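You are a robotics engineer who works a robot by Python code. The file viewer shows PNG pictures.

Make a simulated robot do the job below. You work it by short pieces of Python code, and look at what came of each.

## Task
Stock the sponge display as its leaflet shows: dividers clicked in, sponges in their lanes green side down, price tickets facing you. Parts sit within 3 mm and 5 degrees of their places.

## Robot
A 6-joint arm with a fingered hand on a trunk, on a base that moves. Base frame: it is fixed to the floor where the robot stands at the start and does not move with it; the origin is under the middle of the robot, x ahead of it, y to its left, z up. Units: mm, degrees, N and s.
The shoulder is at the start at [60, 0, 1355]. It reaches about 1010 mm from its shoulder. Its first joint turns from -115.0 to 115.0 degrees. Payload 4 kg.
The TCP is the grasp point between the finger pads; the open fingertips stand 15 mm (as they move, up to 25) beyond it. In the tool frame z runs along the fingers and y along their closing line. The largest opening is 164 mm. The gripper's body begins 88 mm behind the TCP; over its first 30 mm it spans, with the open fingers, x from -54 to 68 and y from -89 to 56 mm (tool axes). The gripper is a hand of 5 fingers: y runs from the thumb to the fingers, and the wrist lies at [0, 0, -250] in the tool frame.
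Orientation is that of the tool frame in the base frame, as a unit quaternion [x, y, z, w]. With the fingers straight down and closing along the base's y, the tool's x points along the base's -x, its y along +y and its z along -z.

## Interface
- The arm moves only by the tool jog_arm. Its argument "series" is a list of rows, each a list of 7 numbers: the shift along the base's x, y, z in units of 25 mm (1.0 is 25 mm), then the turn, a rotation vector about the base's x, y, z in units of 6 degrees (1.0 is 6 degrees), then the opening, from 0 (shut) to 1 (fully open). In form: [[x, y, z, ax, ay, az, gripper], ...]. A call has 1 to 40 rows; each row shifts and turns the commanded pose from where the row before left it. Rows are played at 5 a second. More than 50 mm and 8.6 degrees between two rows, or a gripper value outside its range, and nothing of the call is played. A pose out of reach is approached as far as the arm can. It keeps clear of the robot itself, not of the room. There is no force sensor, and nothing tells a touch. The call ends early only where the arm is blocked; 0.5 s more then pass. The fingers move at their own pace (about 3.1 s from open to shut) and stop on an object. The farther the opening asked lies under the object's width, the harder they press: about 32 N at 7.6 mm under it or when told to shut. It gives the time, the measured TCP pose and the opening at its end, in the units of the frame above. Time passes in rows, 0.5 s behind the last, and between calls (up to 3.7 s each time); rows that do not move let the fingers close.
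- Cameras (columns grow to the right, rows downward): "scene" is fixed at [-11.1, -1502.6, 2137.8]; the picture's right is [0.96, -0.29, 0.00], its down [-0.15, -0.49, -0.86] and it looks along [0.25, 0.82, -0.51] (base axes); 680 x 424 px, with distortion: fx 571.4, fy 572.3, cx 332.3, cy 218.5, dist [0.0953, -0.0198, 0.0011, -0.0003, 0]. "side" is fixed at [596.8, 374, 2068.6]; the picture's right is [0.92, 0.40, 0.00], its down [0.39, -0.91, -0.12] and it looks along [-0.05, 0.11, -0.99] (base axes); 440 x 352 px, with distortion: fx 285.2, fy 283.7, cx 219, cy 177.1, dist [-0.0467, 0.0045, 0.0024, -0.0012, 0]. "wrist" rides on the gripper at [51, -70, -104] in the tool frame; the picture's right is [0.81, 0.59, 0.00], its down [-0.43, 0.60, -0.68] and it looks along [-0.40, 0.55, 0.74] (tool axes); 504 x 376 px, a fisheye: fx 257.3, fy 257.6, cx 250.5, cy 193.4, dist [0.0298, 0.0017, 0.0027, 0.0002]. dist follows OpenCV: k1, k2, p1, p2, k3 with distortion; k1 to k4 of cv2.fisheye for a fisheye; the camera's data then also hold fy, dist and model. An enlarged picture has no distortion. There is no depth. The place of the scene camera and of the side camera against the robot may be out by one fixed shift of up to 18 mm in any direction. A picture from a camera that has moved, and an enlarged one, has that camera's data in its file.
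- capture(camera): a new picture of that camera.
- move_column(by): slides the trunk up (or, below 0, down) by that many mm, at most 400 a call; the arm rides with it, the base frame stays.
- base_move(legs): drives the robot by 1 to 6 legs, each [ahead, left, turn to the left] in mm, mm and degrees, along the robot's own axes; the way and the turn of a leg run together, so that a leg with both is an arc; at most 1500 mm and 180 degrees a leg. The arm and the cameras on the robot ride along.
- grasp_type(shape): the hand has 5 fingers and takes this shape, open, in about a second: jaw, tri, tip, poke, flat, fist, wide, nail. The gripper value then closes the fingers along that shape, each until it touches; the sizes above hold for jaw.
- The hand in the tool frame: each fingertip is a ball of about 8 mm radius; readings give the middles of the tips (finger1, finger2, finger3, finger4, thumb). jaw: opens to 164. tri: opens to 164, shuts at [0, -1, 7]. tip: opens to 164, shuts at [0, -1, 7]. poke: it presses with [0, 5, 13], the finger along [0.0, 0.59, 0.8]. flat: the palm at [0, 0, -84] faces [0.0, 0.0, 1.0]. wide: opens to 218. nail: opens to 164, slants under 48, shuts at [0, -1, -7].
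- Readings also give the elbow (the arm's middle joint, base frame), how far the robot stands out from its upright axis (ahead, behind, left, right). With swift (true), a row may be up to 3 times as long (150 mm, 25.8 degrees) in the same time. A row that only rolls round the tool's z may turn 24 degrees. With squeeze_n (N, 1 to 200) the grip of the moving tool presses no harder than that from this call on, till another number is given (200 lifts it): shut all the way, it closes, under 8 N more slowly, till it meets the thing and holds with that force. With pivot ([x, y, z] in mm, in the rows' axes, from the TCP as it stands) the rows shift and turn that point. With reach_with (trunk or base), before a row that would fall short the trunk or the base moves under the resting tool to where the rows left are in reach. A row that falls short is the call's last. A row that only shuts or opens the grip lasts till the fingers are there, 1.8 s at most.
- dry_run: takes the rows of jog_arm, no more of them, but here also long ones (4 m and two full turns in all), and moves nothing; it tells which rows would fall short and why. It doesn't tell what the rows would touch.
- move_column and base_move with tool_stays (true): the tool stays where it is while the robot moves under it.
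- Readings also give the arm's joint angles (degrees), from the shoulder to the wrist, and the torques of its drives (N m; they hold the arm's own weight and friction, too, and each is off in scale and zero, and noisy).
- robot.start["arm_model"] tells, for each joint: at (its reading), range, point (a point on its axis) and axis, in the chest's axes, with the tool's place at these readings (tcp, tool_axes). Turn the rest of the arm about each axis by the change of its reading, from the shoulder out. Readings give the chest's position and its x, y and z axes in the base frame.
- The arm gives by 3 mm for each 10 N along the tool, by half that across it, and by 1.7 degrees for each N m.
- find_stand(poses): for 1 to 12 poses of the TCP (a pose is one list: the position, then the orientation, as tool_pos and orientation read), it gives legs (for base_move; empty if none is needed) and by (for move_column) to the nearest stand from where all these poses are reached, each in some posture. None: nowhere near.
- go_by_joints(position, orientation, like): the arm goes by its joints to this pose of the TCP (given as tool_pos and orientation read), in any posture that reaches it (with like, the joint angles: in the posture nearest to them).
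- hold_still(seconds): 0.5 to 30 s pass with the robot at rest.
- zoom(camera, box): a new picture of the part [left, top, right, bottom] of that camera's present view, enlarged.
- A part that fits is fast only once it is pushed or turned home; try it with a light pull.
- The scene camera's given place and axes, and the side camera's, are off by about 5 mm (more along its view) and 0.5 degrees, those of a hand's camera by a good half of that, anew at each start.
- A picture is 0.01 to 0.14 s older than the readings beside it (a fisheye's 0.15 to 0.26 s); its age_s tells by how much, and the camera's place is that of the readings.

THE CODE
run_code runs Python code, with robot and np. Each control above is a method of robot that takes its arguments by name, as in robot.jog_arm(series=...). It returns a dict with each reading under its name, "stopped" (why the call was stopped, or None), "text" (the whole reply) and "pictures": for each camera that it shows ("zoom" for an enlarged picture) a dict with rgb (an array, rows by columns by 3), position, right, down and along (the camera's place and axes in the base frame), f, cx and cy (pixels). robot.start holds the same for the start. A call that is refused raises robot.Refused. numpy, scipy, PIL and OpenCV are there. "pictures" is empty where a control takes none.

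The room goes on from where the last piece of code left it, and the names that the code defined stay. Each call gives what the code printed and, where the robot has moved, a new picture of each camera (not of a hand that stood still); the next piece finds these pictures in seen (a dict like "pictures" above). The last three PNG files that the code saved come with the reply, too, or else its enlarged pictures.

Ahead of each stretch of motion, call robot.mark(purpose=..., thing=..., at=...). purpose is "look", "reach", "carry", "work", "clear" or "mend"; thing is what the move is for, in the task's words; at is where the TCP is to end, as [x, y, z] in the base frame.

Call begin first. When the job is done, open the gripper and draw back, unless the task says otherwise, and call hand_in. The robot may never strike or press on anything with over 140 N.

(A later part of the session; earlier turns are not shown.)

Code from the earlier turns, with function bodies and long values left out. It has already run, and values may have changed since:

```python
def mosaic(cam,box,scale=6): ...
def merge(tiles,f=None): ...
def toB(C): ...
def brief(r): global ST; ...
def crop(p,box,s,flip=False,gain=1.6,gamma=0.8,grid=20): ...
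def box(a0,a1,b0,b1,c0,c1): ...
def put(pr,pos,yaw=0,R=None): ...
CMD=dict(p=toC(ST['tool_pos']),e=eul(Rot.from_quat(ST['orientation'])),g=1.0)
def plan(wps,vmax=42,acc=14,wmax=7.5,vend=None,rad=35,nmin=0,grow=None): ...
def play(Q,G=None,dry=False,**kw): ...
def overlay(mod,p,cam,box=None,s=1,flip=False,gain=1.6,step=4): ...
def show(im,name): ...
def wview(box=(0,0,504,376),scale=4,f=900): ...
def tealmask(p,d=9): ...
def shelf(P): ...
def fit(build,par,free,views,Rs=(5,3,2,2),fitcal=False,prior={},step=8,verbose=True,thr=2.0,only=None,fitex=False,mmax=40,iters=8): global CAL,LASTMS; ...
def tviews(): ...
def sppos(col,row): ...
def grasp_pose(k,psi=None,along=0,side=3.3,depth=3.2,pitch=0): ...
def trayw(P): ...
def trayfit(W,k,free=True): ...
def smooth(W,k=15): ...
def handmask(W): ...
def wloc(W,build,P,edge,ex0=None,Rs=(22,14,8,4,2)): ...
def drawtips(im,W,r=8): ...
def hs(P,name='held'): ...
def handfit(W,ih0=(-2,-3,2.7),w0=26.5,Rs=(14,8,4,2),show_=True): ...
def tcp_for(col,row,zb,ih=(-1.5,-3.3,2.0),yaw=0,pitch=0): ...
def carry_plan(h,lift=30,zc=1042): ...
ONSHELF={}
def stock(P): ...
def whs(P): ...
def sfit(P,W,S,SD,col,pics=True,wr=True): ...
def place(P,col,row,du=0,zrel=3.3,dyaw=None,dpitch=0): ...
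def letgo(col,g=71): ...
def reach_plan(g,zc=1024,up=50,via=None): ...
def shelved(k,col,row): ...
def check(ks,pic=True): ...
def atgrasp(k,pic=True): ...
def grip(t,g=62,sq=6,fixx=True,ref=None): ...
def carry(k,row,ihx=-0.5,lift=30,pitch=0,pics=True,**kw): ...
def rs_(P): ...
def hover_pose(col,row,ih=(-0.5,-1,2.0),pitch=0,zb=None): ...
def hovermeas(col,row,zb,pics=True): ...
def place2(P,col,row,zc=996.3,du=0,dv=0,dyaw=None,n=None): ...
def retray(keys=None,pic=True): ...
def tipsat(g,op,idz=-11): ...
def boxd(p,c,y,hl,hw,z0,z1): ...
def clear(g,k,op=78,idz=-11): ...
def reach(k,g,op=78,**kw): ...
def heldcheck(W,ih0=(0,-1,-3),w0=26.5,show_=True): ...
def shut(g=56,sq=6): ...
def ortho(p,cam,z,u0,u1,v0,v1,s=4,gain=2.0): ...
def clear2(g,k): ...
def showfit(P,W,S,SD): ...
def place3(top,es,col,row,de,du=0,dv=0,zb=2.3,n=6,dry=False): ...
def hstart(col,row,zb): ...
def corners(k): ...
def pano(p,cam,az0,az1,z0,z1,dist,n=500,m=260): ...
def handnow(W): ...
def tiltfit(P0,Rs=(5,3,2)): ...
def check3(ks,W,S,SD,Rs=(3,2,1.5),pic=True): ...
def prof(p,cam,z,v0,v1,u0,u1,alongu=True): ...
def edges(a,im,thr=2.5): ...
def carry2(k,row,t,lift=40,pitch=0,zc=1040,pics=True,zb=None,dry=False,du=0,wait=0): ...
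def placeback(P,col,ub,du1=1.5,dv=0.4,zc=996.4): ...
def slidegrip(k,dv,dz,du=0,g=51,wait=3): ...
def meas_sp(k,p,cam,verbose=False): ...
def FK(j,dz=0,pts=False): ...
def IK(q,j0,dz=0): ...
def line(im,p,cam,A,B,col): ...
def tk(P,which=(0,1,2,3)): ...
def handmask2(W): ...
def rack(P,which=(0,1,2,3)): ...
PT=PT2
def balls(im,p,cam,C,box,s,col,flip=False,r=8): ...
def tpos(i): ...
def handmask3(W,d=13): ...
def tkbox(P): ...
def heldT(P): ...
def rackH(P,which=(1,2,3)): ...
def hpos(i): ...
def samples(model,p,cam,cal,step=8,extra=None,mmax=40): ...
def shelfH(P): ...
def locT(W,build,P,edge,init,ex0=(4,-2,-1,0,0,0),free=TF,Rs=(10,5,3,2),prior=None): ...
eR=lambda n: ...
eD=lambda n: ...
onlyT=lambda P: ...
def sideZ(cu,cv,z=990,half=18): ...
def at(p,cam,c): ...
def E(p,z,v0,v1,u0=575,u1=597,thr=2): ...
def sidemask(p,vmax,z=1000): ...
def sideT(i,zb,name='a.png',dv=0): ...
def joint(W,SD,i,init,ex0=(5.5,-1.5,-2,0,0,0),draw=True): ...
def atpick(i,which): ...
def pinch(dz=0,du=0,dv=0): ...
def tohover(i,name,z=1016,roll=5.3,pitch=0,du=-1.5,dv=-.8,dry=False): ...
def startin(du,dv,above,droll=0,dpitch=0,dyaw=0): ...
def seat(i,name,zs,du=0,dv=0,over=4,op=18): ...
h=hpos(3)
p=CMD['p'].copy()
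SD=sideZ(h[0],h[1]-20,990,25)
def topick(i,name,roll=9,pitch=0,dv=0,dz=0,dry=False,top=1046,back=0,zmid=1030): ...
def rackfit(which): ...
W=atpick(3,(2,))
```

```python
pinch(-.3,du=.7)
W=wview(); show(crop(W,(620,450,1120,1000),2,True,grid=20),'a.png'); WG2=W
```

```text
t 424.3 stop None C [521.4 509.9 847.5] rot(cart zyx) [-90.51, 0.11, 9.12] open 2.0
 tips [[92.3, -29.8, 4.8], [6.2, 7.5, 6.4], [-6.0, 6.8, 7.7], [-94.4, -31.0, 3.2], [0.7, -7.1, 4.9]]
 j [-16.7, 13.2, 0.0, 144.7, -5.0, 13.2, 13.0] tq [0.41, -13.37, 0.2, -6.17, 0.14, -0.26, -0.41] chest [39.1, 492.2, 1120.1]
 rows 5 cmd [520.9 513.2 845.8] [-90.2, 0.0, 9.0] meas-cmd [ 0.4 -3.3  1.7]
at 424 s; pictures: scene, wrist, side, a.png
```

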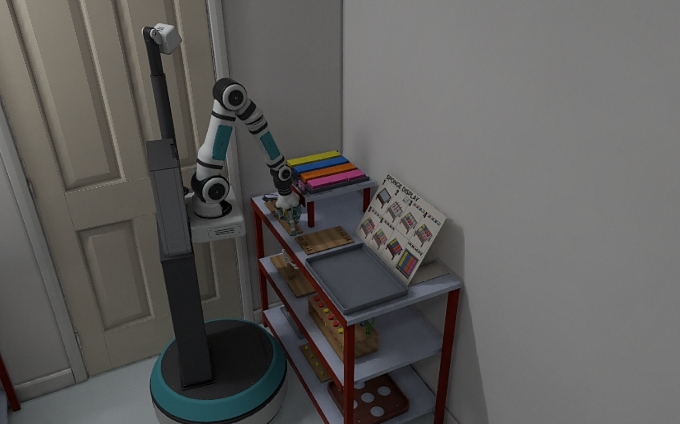

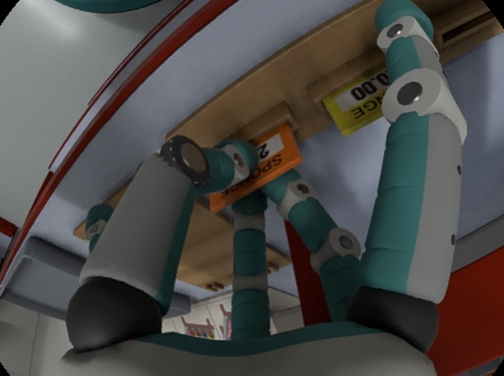

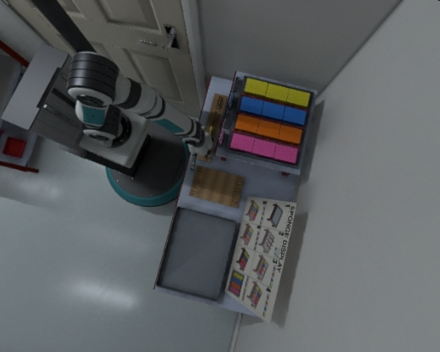

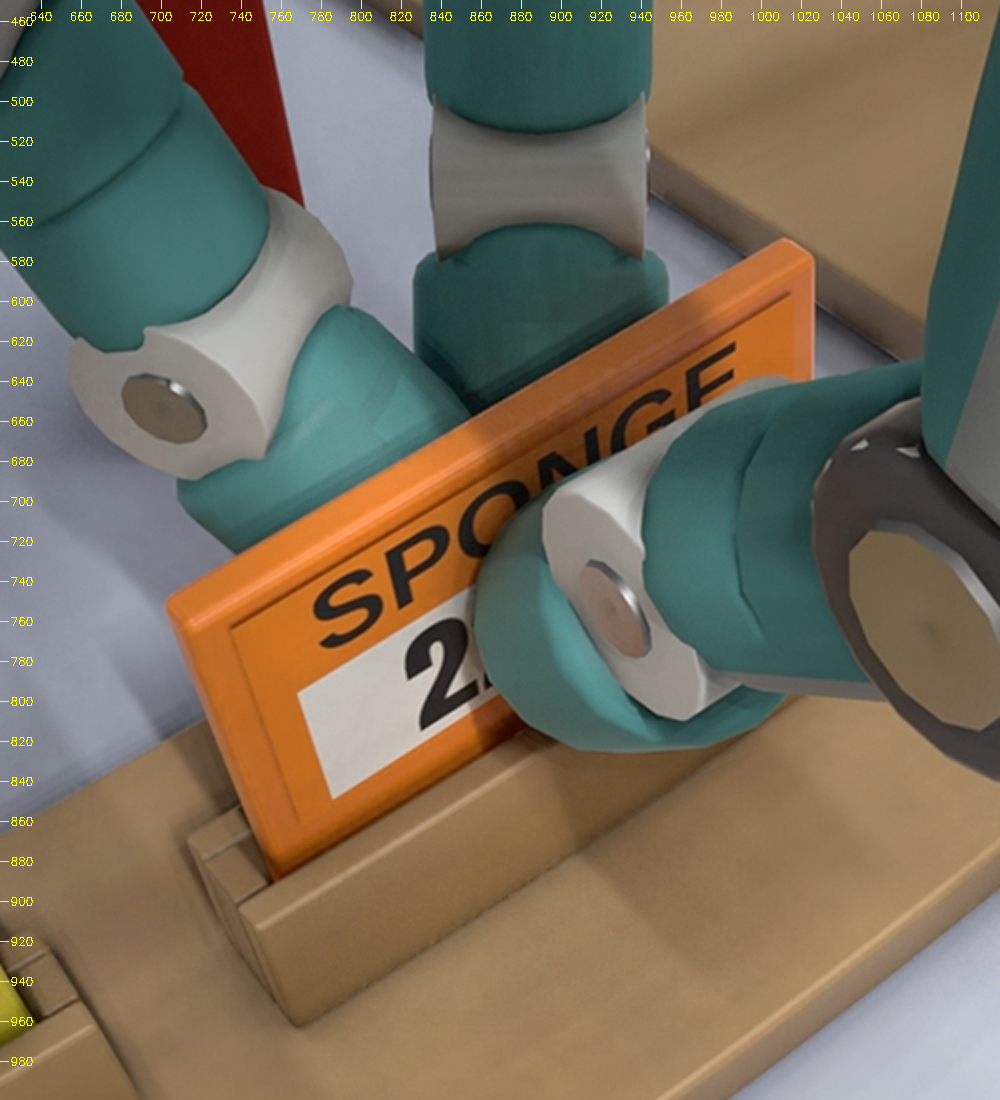

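```python
tohover(2,'orange price ticket',z=1018,dv=-1.0)
W=wview(); SD=sideT(2,983.5); h=hpos(2)
PJ=joint(W,SD,2,[h[0],h[1],983.5,0,0,-2])
```

```text
t 427.8 stop None C [ 585.7  620.3 1021.1] rot(cart zyx) [-90.46, -0.09, 5.36] open 1.5
 tips [[89.1, -28.9, 5.3], [5.1, 7.2, 7.4], [-6.0, 6.8, 7.7], [-89.2, -28.4, 4.6], [0.7, -7.1, 4.9]]
 j [-30.6, 3.2, 0.0, 121.9, -2.7, 49.8, 23.6] tq [0.15, -14.12, 0.12, -10.34, 0.05, -0.27, -0.31] chest [39.1, 492.4, 1120.1]
 rows 16 cmd [ 584.1  623.4 1018. ] [-90.1, 0.0, 5.3] meas-cmd [ 1.6 -3.1  3.1]
holder [585.6 624.4 961.3]
 wall   [(577.6, -33), (578.4, 12), (579.7, -42), (581.9, -17), (583.1, 31), (584.2, -13), (587.3, -18), (588.3, 23), (591.0, -31), (592.0, -32), (594.7, 15)]
 bottom [(578.0, -31), (580.2, -53), (581.7, 45), (582.9, -24), (585.8, 20), (587.0, -98), (588.3, 71), (589.5, -13), (592.4, -33)]
 top    [(578.0, -13), (579.3, 86), (580.5, -22), (582.5, -42), (583.8, 56), (584.8, -31), (587.1, -33), (589.0, -40), (590.3, 25)]
 end bottom [(590.4, 40), (593.6, -83), (595.2, 82)] want 596.5
hand [0.6 1.4 4.9] ex [ 4.2 -1.2 -5.5 -0.2  0.3  0.2]
tool zyx [-90.2   0.1   5.9]
cost 28.2 n [94, 51] med px [0.47, 0.18]
Tu=585.55(0.11), Tv=622.99(0.11), Tz=983.25(0.20), Ty=-2.18(0.26), Tl=1.45(0.18), Tr=-2.11(0.21)
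bottom - slot [-0.1 -1.4  6. ]
at 428 s; pictures: scene, wrist, side, a.png, j.png
```

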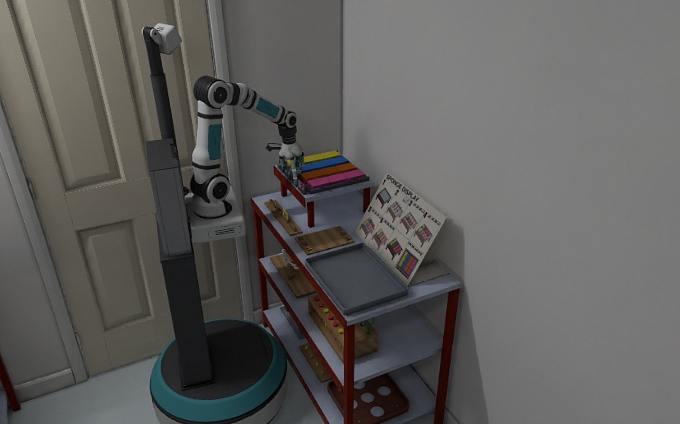

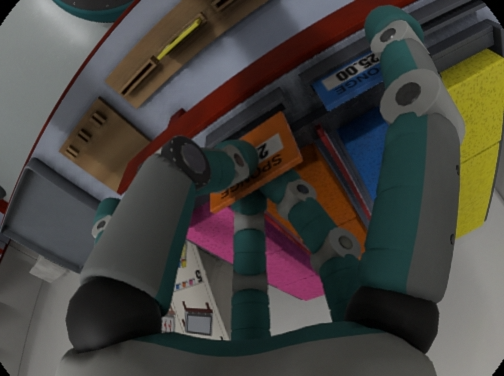

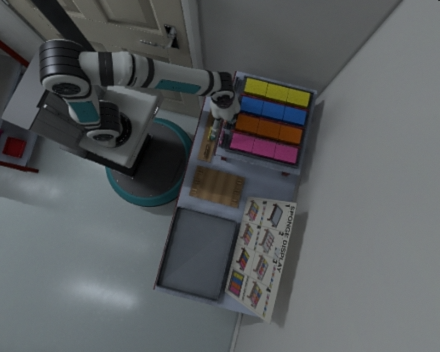

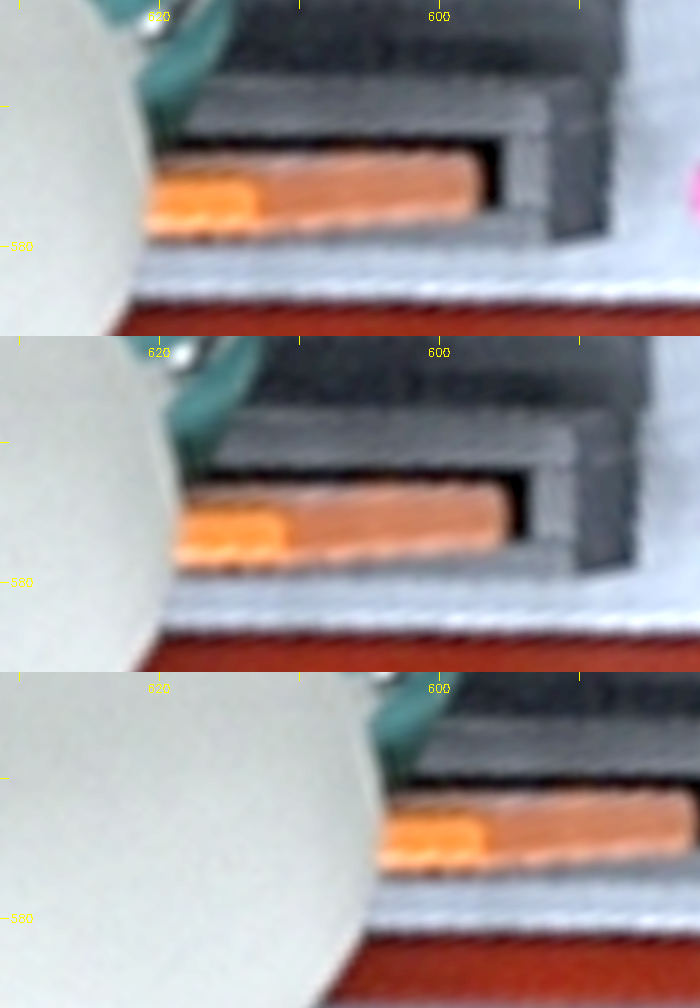

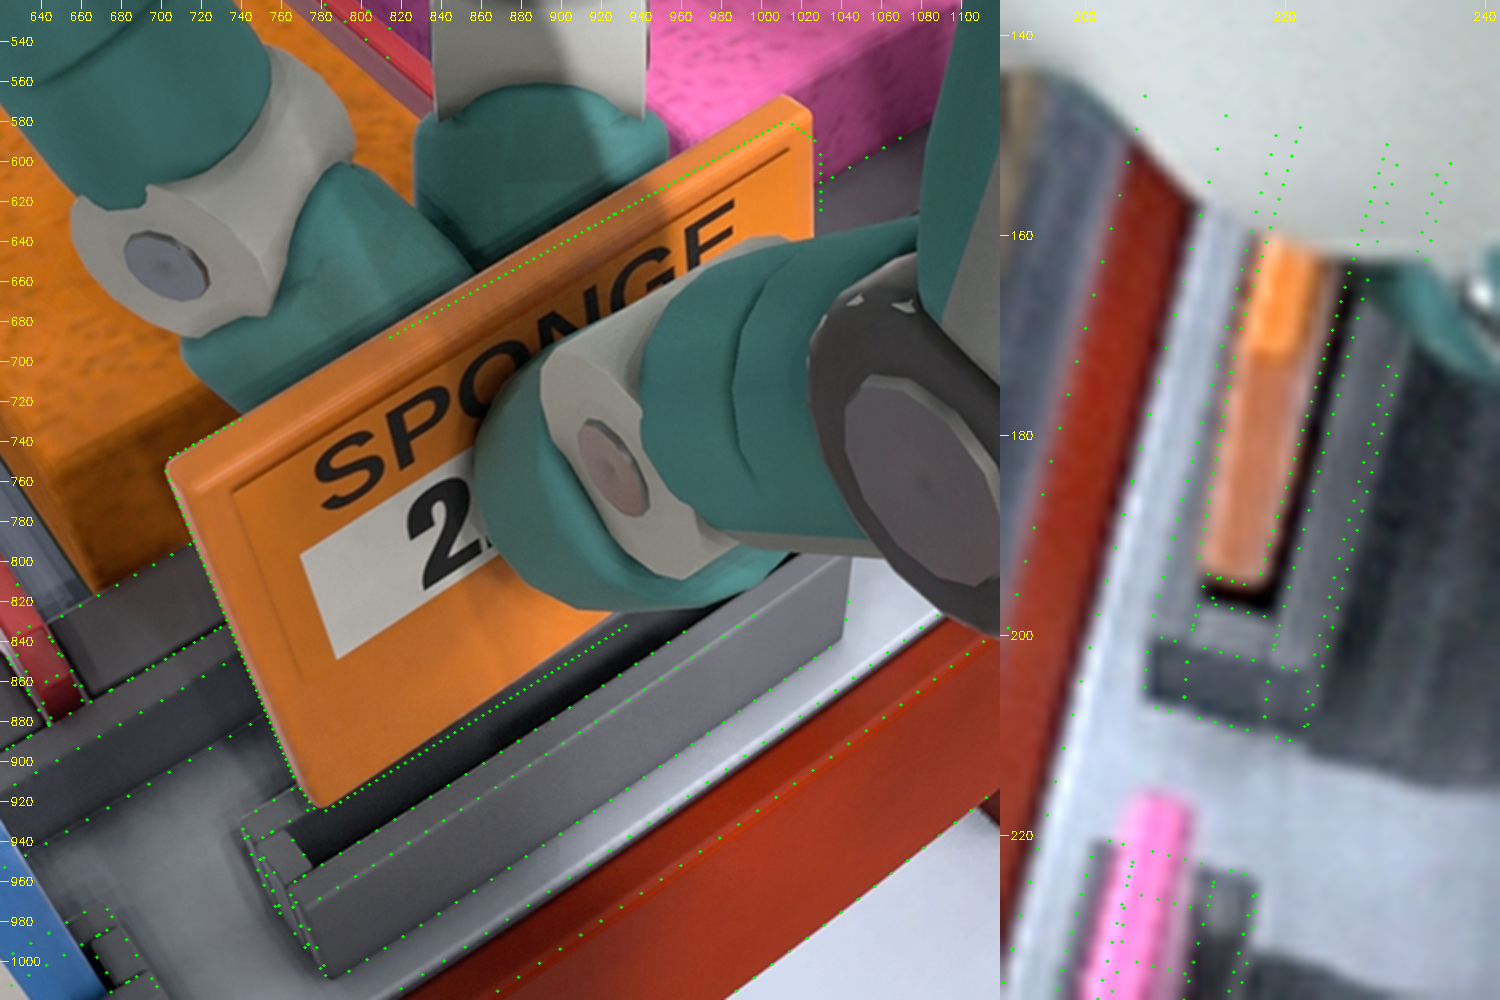

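```python
TPL=[1,3]
def shelfH(P):
    m=shelf(P); m['heldT']=heldT(P)
    for k,(col,row) in ONSHELF.items():
        if row==0: t=sppos(col,row); m['_sp'+k]=put(box(-43,43,-29.5,29.5,961,990.5),(t[0],t[1],0),0)
    for i in TPL: m['_tk%d'%i]=put(box(-3.5,3.5,-29,29,16,45),hpos(i),0)
    return m
PJ=joint(W,SD,2,[h[0]-.3,h[1]-2,984.5,0,.5,-4],ex0=(4.5,-1.5,-3,0,0,0))
```

```text
hand [0.7 1.4 4.9] ex [ 4.4 -1.  -5.5 -0.1  0.3  0.2]
tool zyx [-90.3   0.1   5.8]
cost 32.0 n [123, 49] med px [0.34, 0.21]
Tu=585.24(0.08), Tv=623.12(0.12), Tz=986.00(0.16), Ty=-0.90(0.25), Tl=1.31(0.20), Tr=-2.43(0.22)
bottom - slot [-0.4 -1.3  8.8]
at 428 s; pictures: j.png
```

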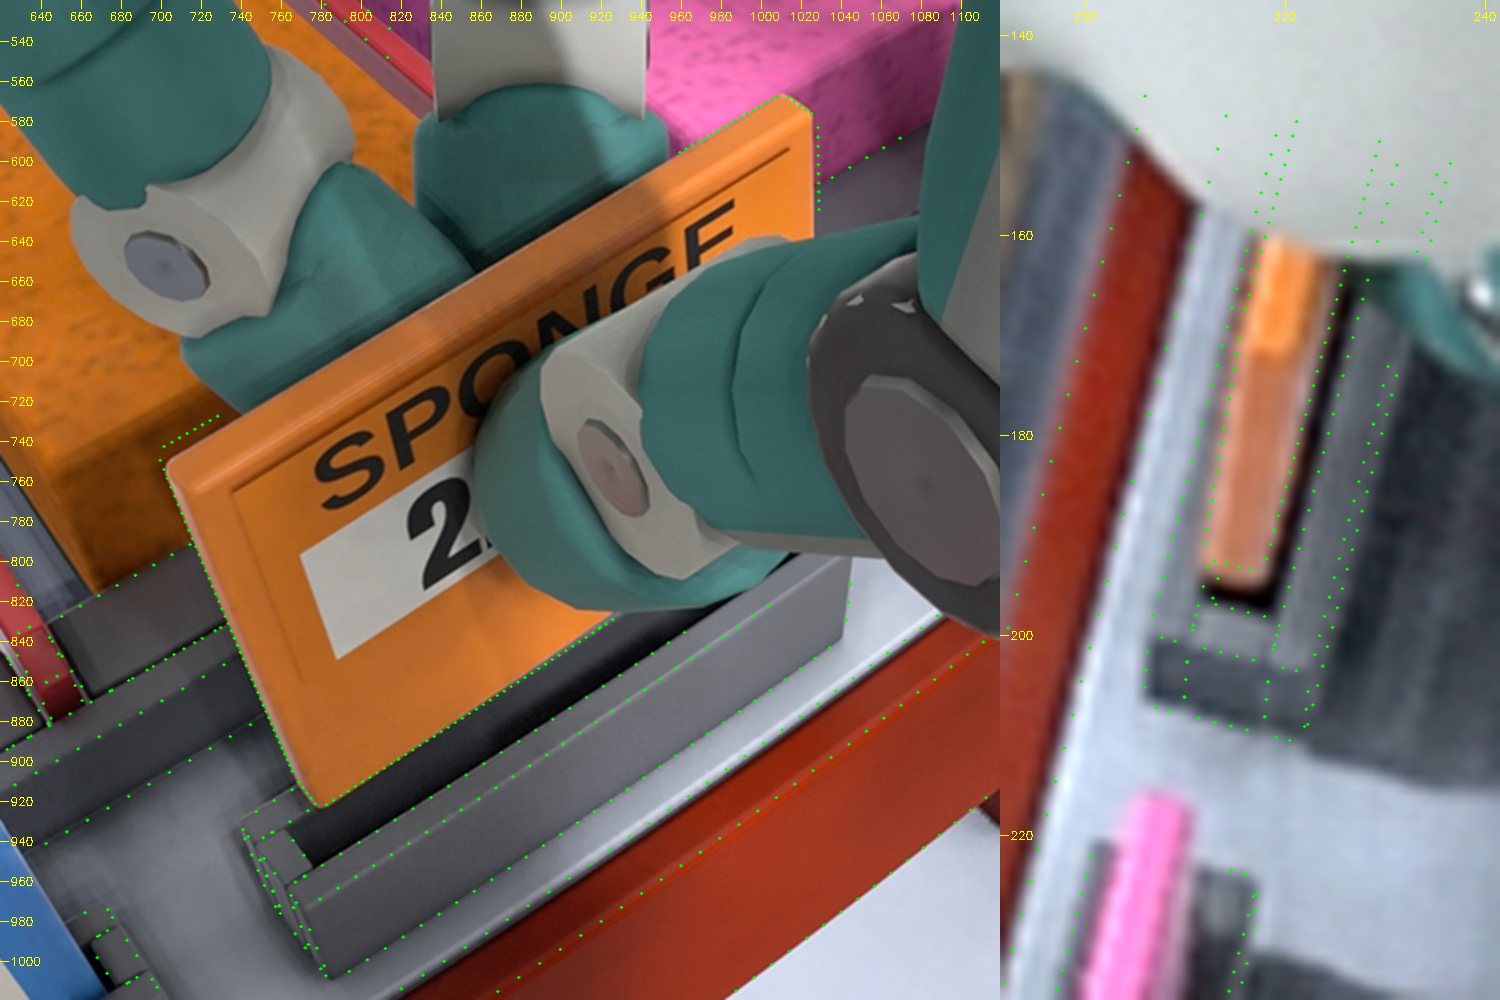

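```python
p=CMD['p'].copy()
play(plan([(p[0]+.2,p[1]+.2,p[2]-4.8,-89.6,2.6,5.3)],vmax=5,acc=4,nmin=3))
W=wview(); SD=sideT(2,980)
PJ=joint(W,SD,2,[h[0],h[1],980,0,0,0],ex0=(4.5,-1.5,-3,0,0,0))
```

```text
t 428.9 stop None C [ 585.6  621.  1014.2] rot(cart zyx) [-89.76, 2.67, 5.1] open 1.4
 tips [[89.1, -28.9, 5.3], [5.1, 7.2, 7.4], [-6.0, 6.8, 7.7], [-89.2, -28.4, 4.6], [0.7, -7.1, 4.9]]
 j [-29.0, 3.3, 0.0, 122.7, 1.1, 48.2, 19.2] tq [0.6, -13.45, 0.27, -10.35, 0.16, -0.26, -0.4] chest [39.2, 492.4, 1120.1]
 rows 3 cmd [ 584.3  623.6 1013.2] [-89.6, 2.6, 5.3] meas-cmd [ 1.2 -2.6  1. ]
holder [585.6 624.4 961.3]
 wall   [(577.6, -36), (578.4, 12), (579.7, -42), (581.9, -19), (583.1, 29), (587.3, -15), (588.3, 24), (591.0, -34), (591.8, -32), (594.7, 19)]
 bottom [(577.8, -34), (580.0, -54), (582.2, -25), (583.3, 55), (584.4, -25), (586.8, 17), (588.0, -75), (591.1, 40), (592.3, -38)]
 top    [(579.0, 32)]
 end bottom [(591.4, 43), (594.6, -78), (596.8, 64)] want 596.5
hand [0.7 1.3 2.1] ex [ 3.1 -3.  -2.7 -0.4  0.2  0.1]
tool zyx [-89.8   2.7   5.6]
cost 4.6 n [89, 24] med px [0.07, 0.07]
Tu=585.58(0.14), Tv=624.96(0.12), Tz=977.82(0.20), Ty=1.08(0.26), Tl=0.93(0.23), Tr=0.11(0.21)
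bottom - slot [-0.1  0.6  0.6]
at 429 s; pictures: scene, wrist, side, a.png, j.png
```

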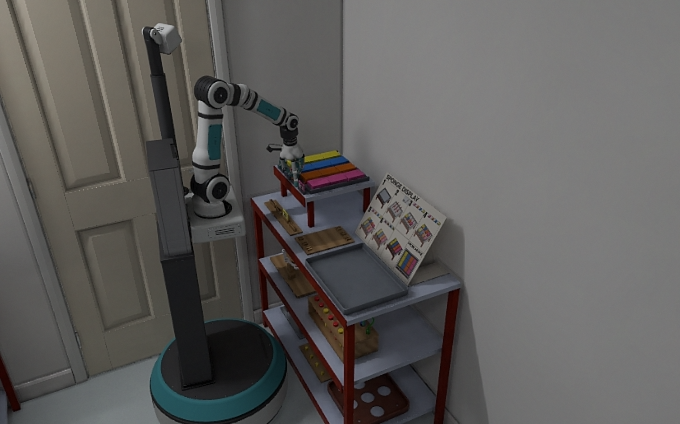

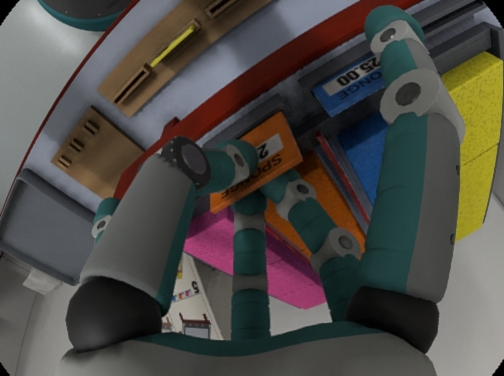

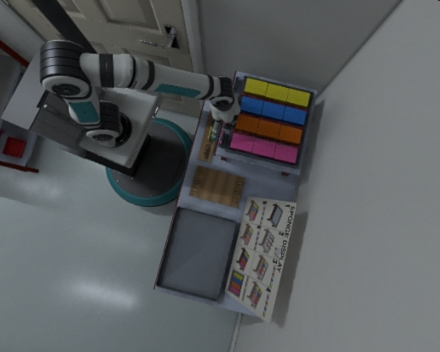

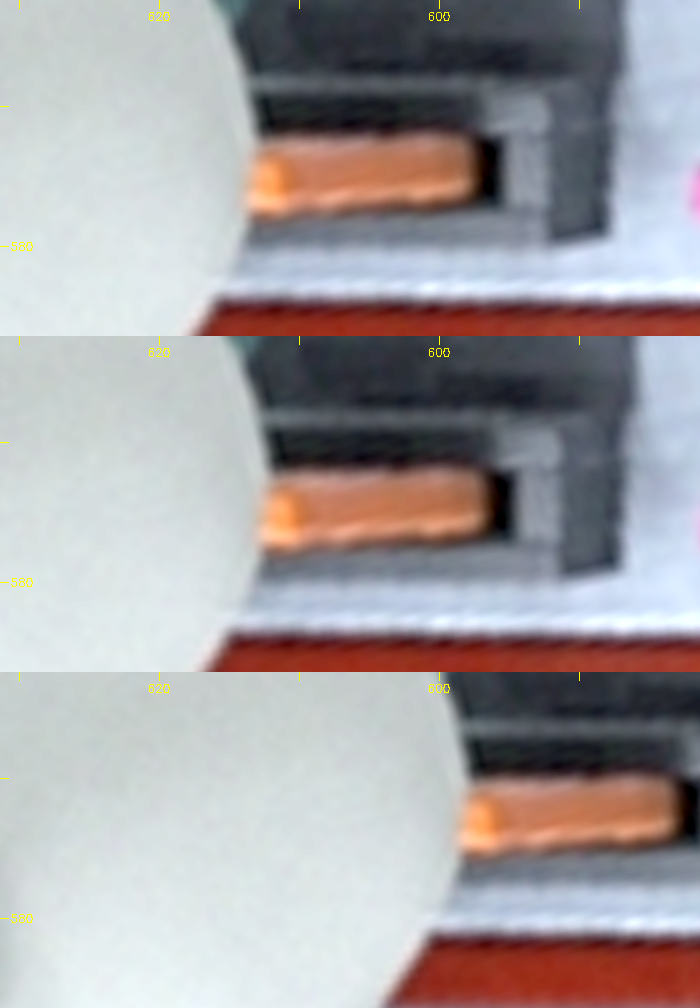

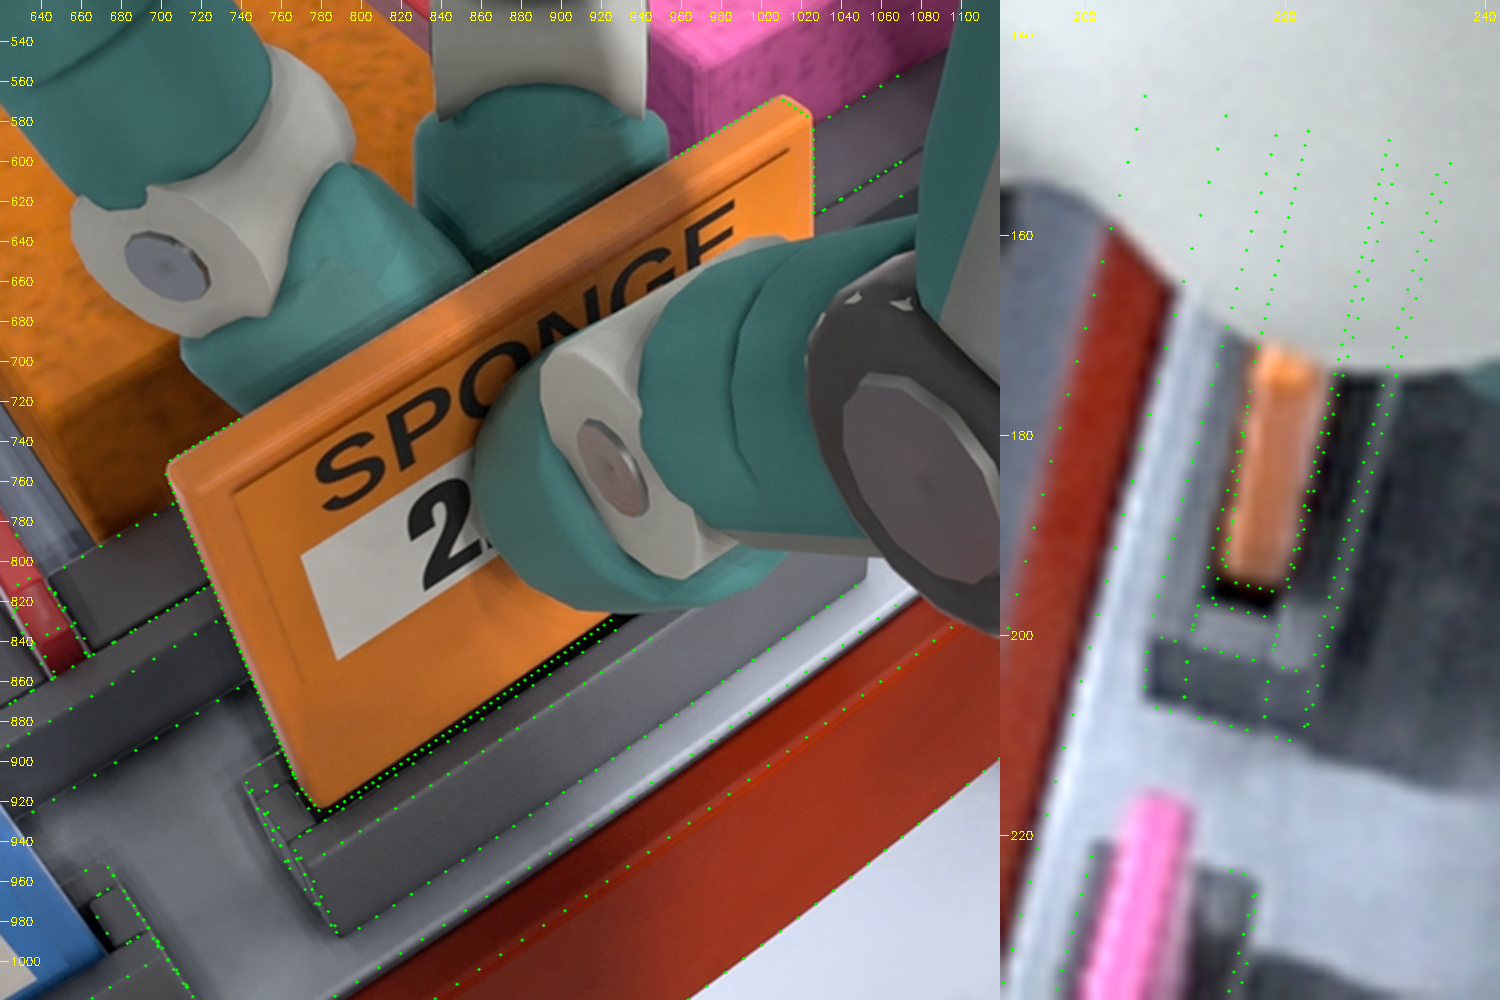

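```python
W=startin(-.55,-.7,1.0,droll=.7,dyaw=-.6)
```

```text
t 430.2 stop None C [ 584.7  620.7 1009.6] rot(cart zyx) [-90.71, 2.81, 5.9] open 1.4
 tips [[89.1, -28.9, 5.3], [5.9, 6.7, 6.9], [-5.8, 7.2, 7.3], [-89.2, -28.4, 4.6], [-0.5, -8.1, 5.9]]
 j [-29.1, 3.2, 0.0, 123.7, 0.7, 46.5, 20.5] tq [0.07, -14.04, 0.37, -10.31, 0.16, -0.14, -0.35] chest [39.1, 492.4, 1120.1]
 rows 4 cmd [ 583.8  622.9 1007.7] [-90.2, 2.6, 6.0] meas-cmd [ 0.9 -2.2  1.9]
at 430 s; pictures: scene, wrist, side, b.png
```

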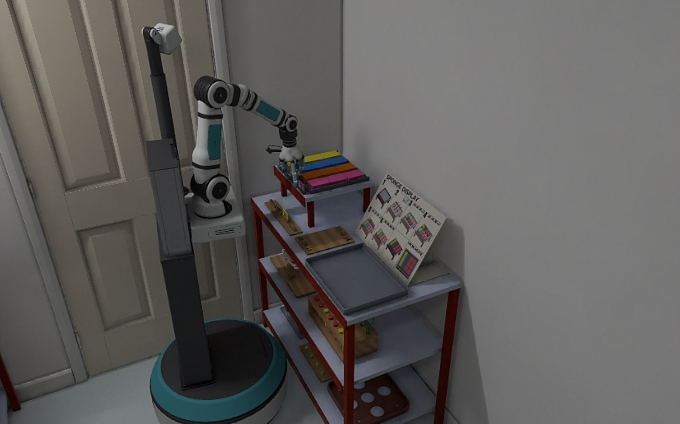

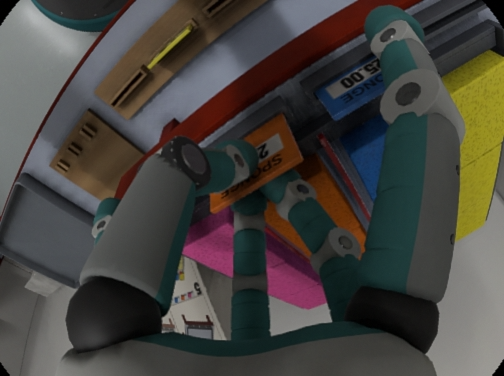

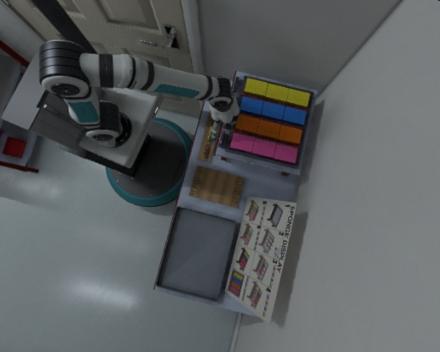

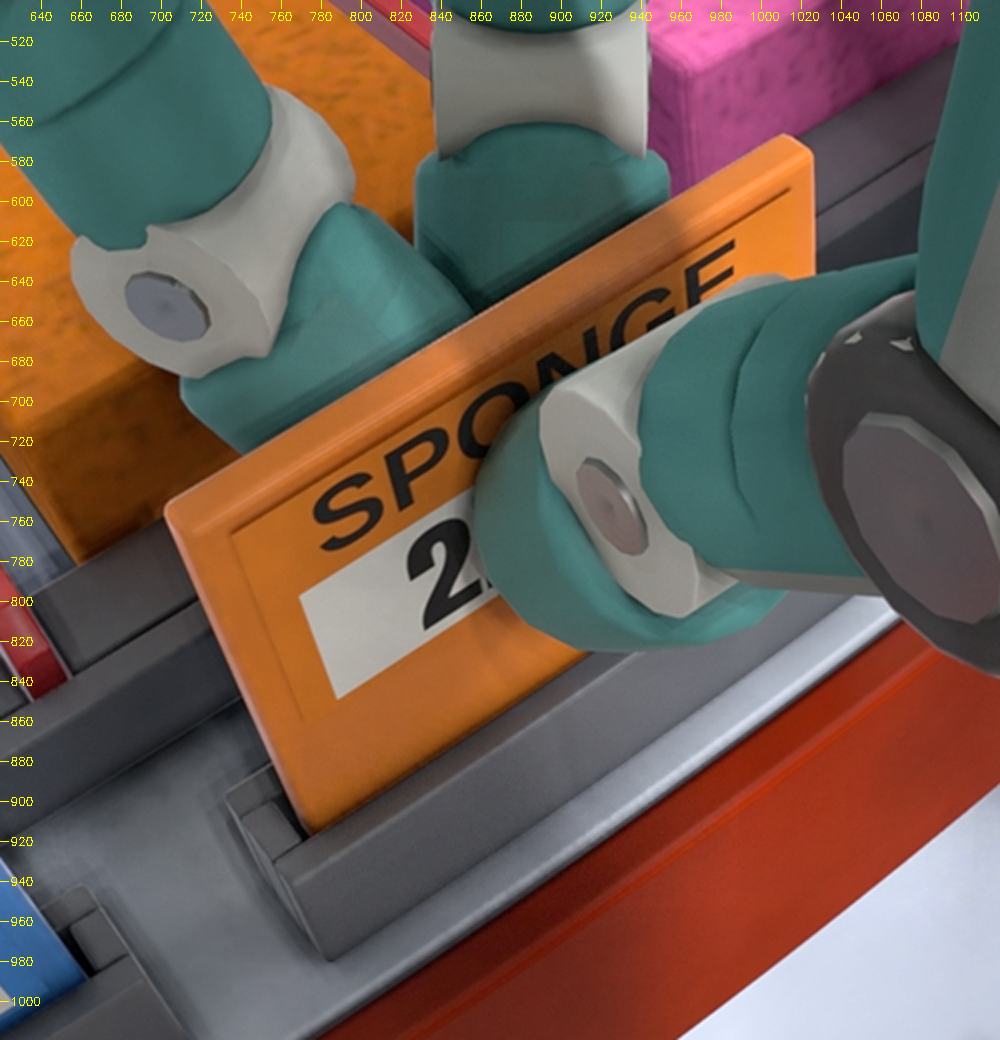

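```python
W=seat(2,'orange price ticket',995.8,over=3.5)
SD=sideZ(h[0],h[1]-20,990,25)
PJ=joint(W,SD,2,[h[0],h[1],961.3,0,0,0],ex0=(4.5,-1.5,-3,0,0,0))
```

```text
t 432.6 stop None C [585.  619.7 997.6] rot(cart zyx) [-90.71, 2.81, 5.9] open 1.8
 tips [[89.1, -28.9, 5.3], [5.6, 6.4, 6.3], [-4.9, 7.2, 6.7], [-89.2, -28.4, 4.6], [-0.5, -8.1, 5.9]]
 j [-29.1, 4.3, 0.0, 124.5, 0.7, 44.6, 20.5] tq [0.59, -14.11, 0.38, -9.45, 0.22, -0.06, -0.41] chest [39.2, 492.5, 1120.1]
 rows 9 cmd [583.8 622.9 996.1] [-90.2, 2.6, 6.0] meas-cmd [ 1.2 -3.2  1.5]
t 434.1 stop None C [584.9 619.6 997.7] rot(cart zyx) [-90.71, 2.81, 5.9] open 18.9
 tips [[109.4, -36.8, -8.6], [9.9, 14.0, 6.2], [-9.6, 13.5, 6.9], [-111.4, -35.7, -9.5], [0.2, -17.0, 6.2]]
 j [-29.1, 4.2, 0.0, 124.5, 0.7, 44.7, 20.4] tq [0.3, -13.63, 0.19, -10.03, 0.09, -0.24, -0.37] chest [39.1, 492.4, 1120.1]
 rows 1 cmd [583.8 622.9 996.1] [-90.2, 2.6, 6.0] meas-cmd [ 1.1 -3.3  1.6]
hand [0.9 1.  1.4] ex [ 3.3 -2.8 -2.2 -0.2  0.3  0.2]
tool zyx [-90.5   2.9   6.3]
cost 10.5 n [73, 12] med px [0.15, 0.15]
Tu=586.17(0.63), Tv=624.64(0.27), Tz=960.55(0.23), Ty=-0.73(0.41), Tl=-2.68(0.82), Tr=0.46(0.38)
bottom - slot [  0.5   0.2 -16.6]
at 434 s; pictures: scene, wrist, side, b.png, j.png
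```

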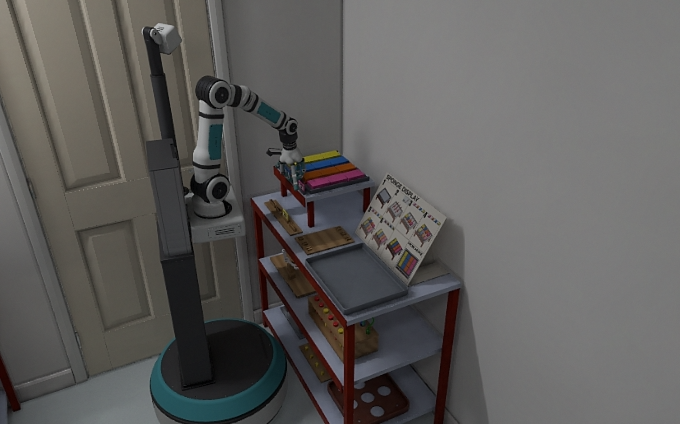

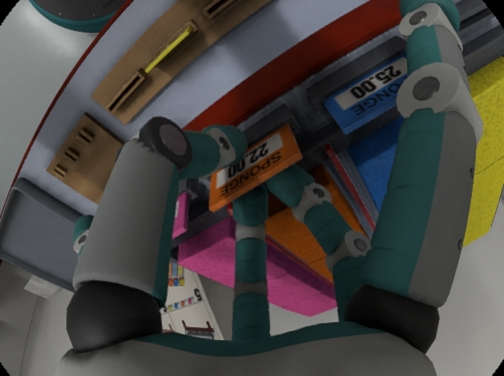

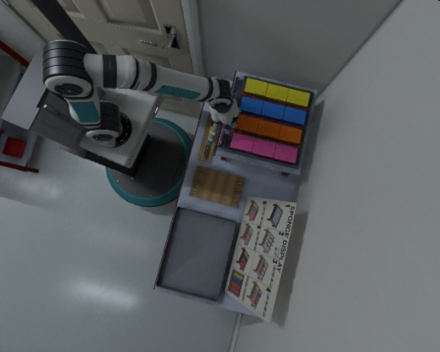

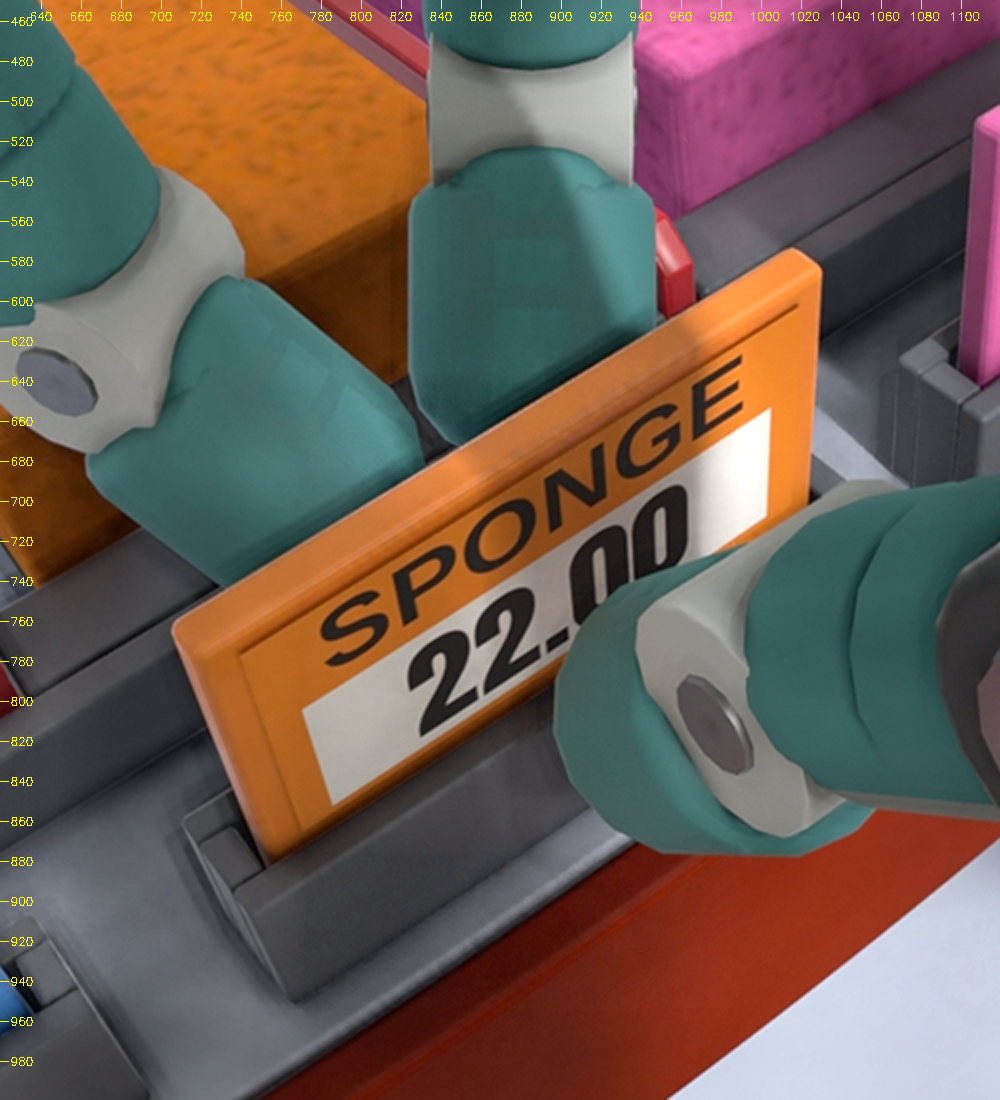

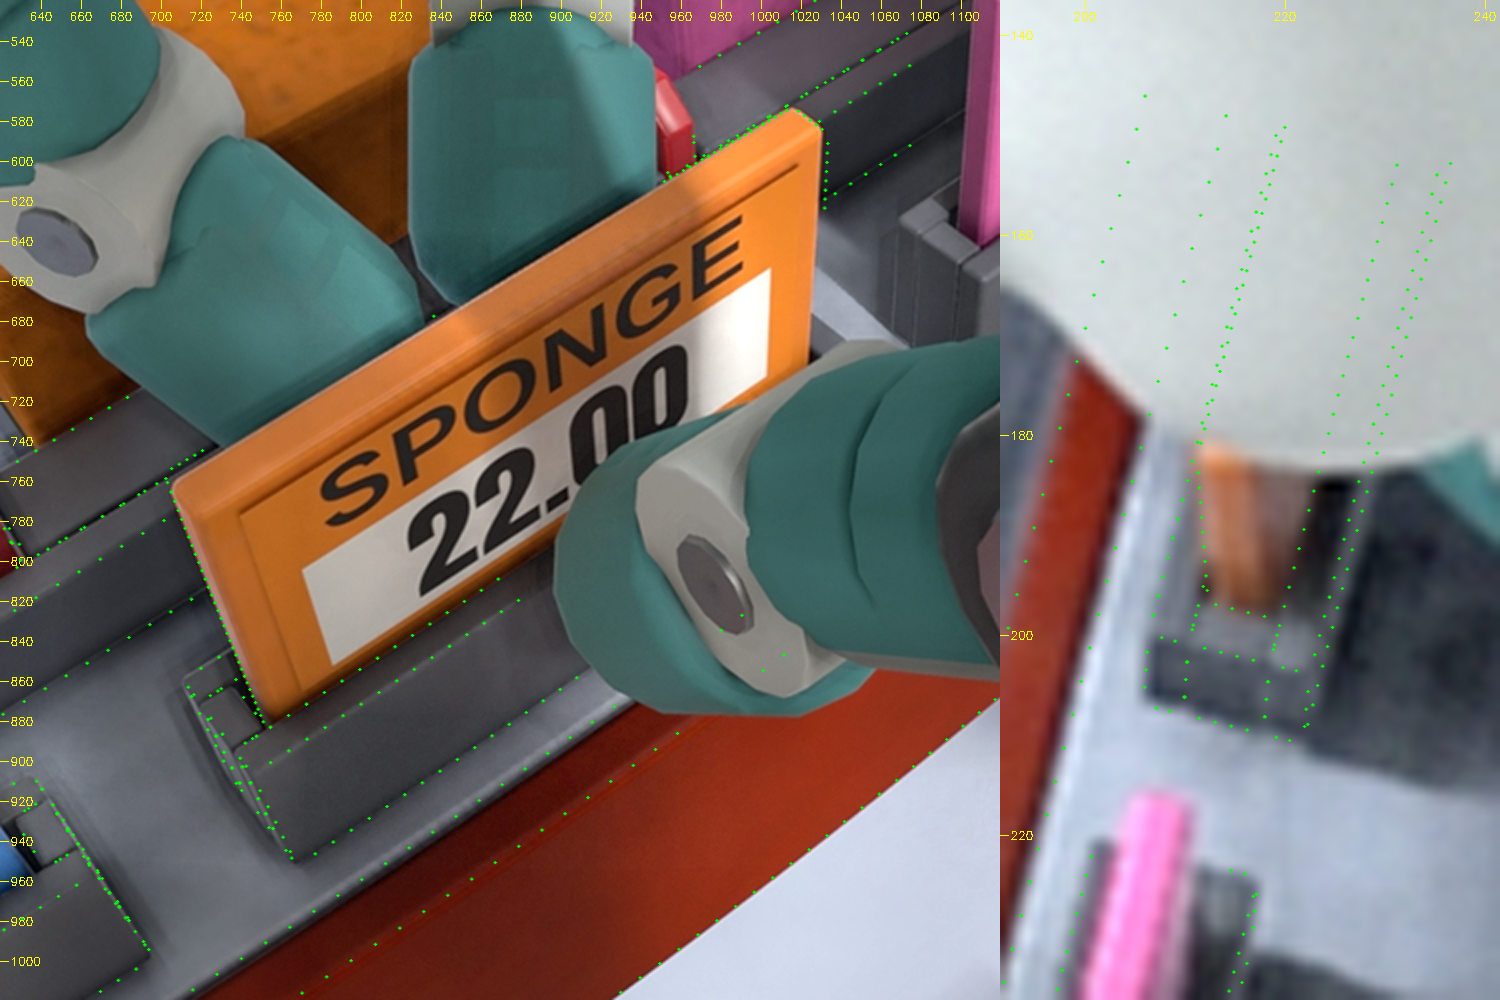

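```python
SDa=merge(mosaic('side',[205,85,250,160]))
def leanT(p,i,a=-22,b=22):
    h=hpos(i); print(i,'top',[ (round(e[0]-h[0],1),e[1]) for e in edges(*prof(p,'side',1005.3,h[1]+a,h[1]+b,h[0]-8,h[0]+8),thr=14)],
      'holder end',[ (round(e[0]-h[0],1),e[1]) for e in edges(*prof(p,'side',970,h[1]-33.5,h[1]-31,h[0]-8,h[0]+8),thr=10)])
leanT(SDa,3)
show(np.vstack([ortho(SDa,'side',z,573,598,505,620,s=12,gain=1.8) for z in(977.2,1005.3)]),'a.png')
KS2=merge(mosaic('scene',[270,150,330,205])); c=at(KS2,'scene',hpos(2)+[0,-20,30]).astype(int)
m=shelf(PT); m.update({'tk%d'%i:put(tkbox(PT),hpos(i),-.17) for i in(1,2,3)}); KS2['edge']=lambda n:n.startswith(('hold','tk'))
bx=(c[0]-60,c[1]-65,c[0]+80,c[1]+85); show(np.hstack([crop(KS2,bx,6,grid=0),overlay(m,KS2,'scene',bx,6,step=3)]),'c.png')
```

```text
3 top [(-7.5, 135), (-6.3, -28), (-4.1, -63), (-2.1, 68), (1.1, -34), (3.8, -59), (6.8, 38)] holder end [(-5.6, -47), (-2.9, 13), (-2.0, -14), (3.5, -11)]
at 434 s; pictures: a.png, c.png
```

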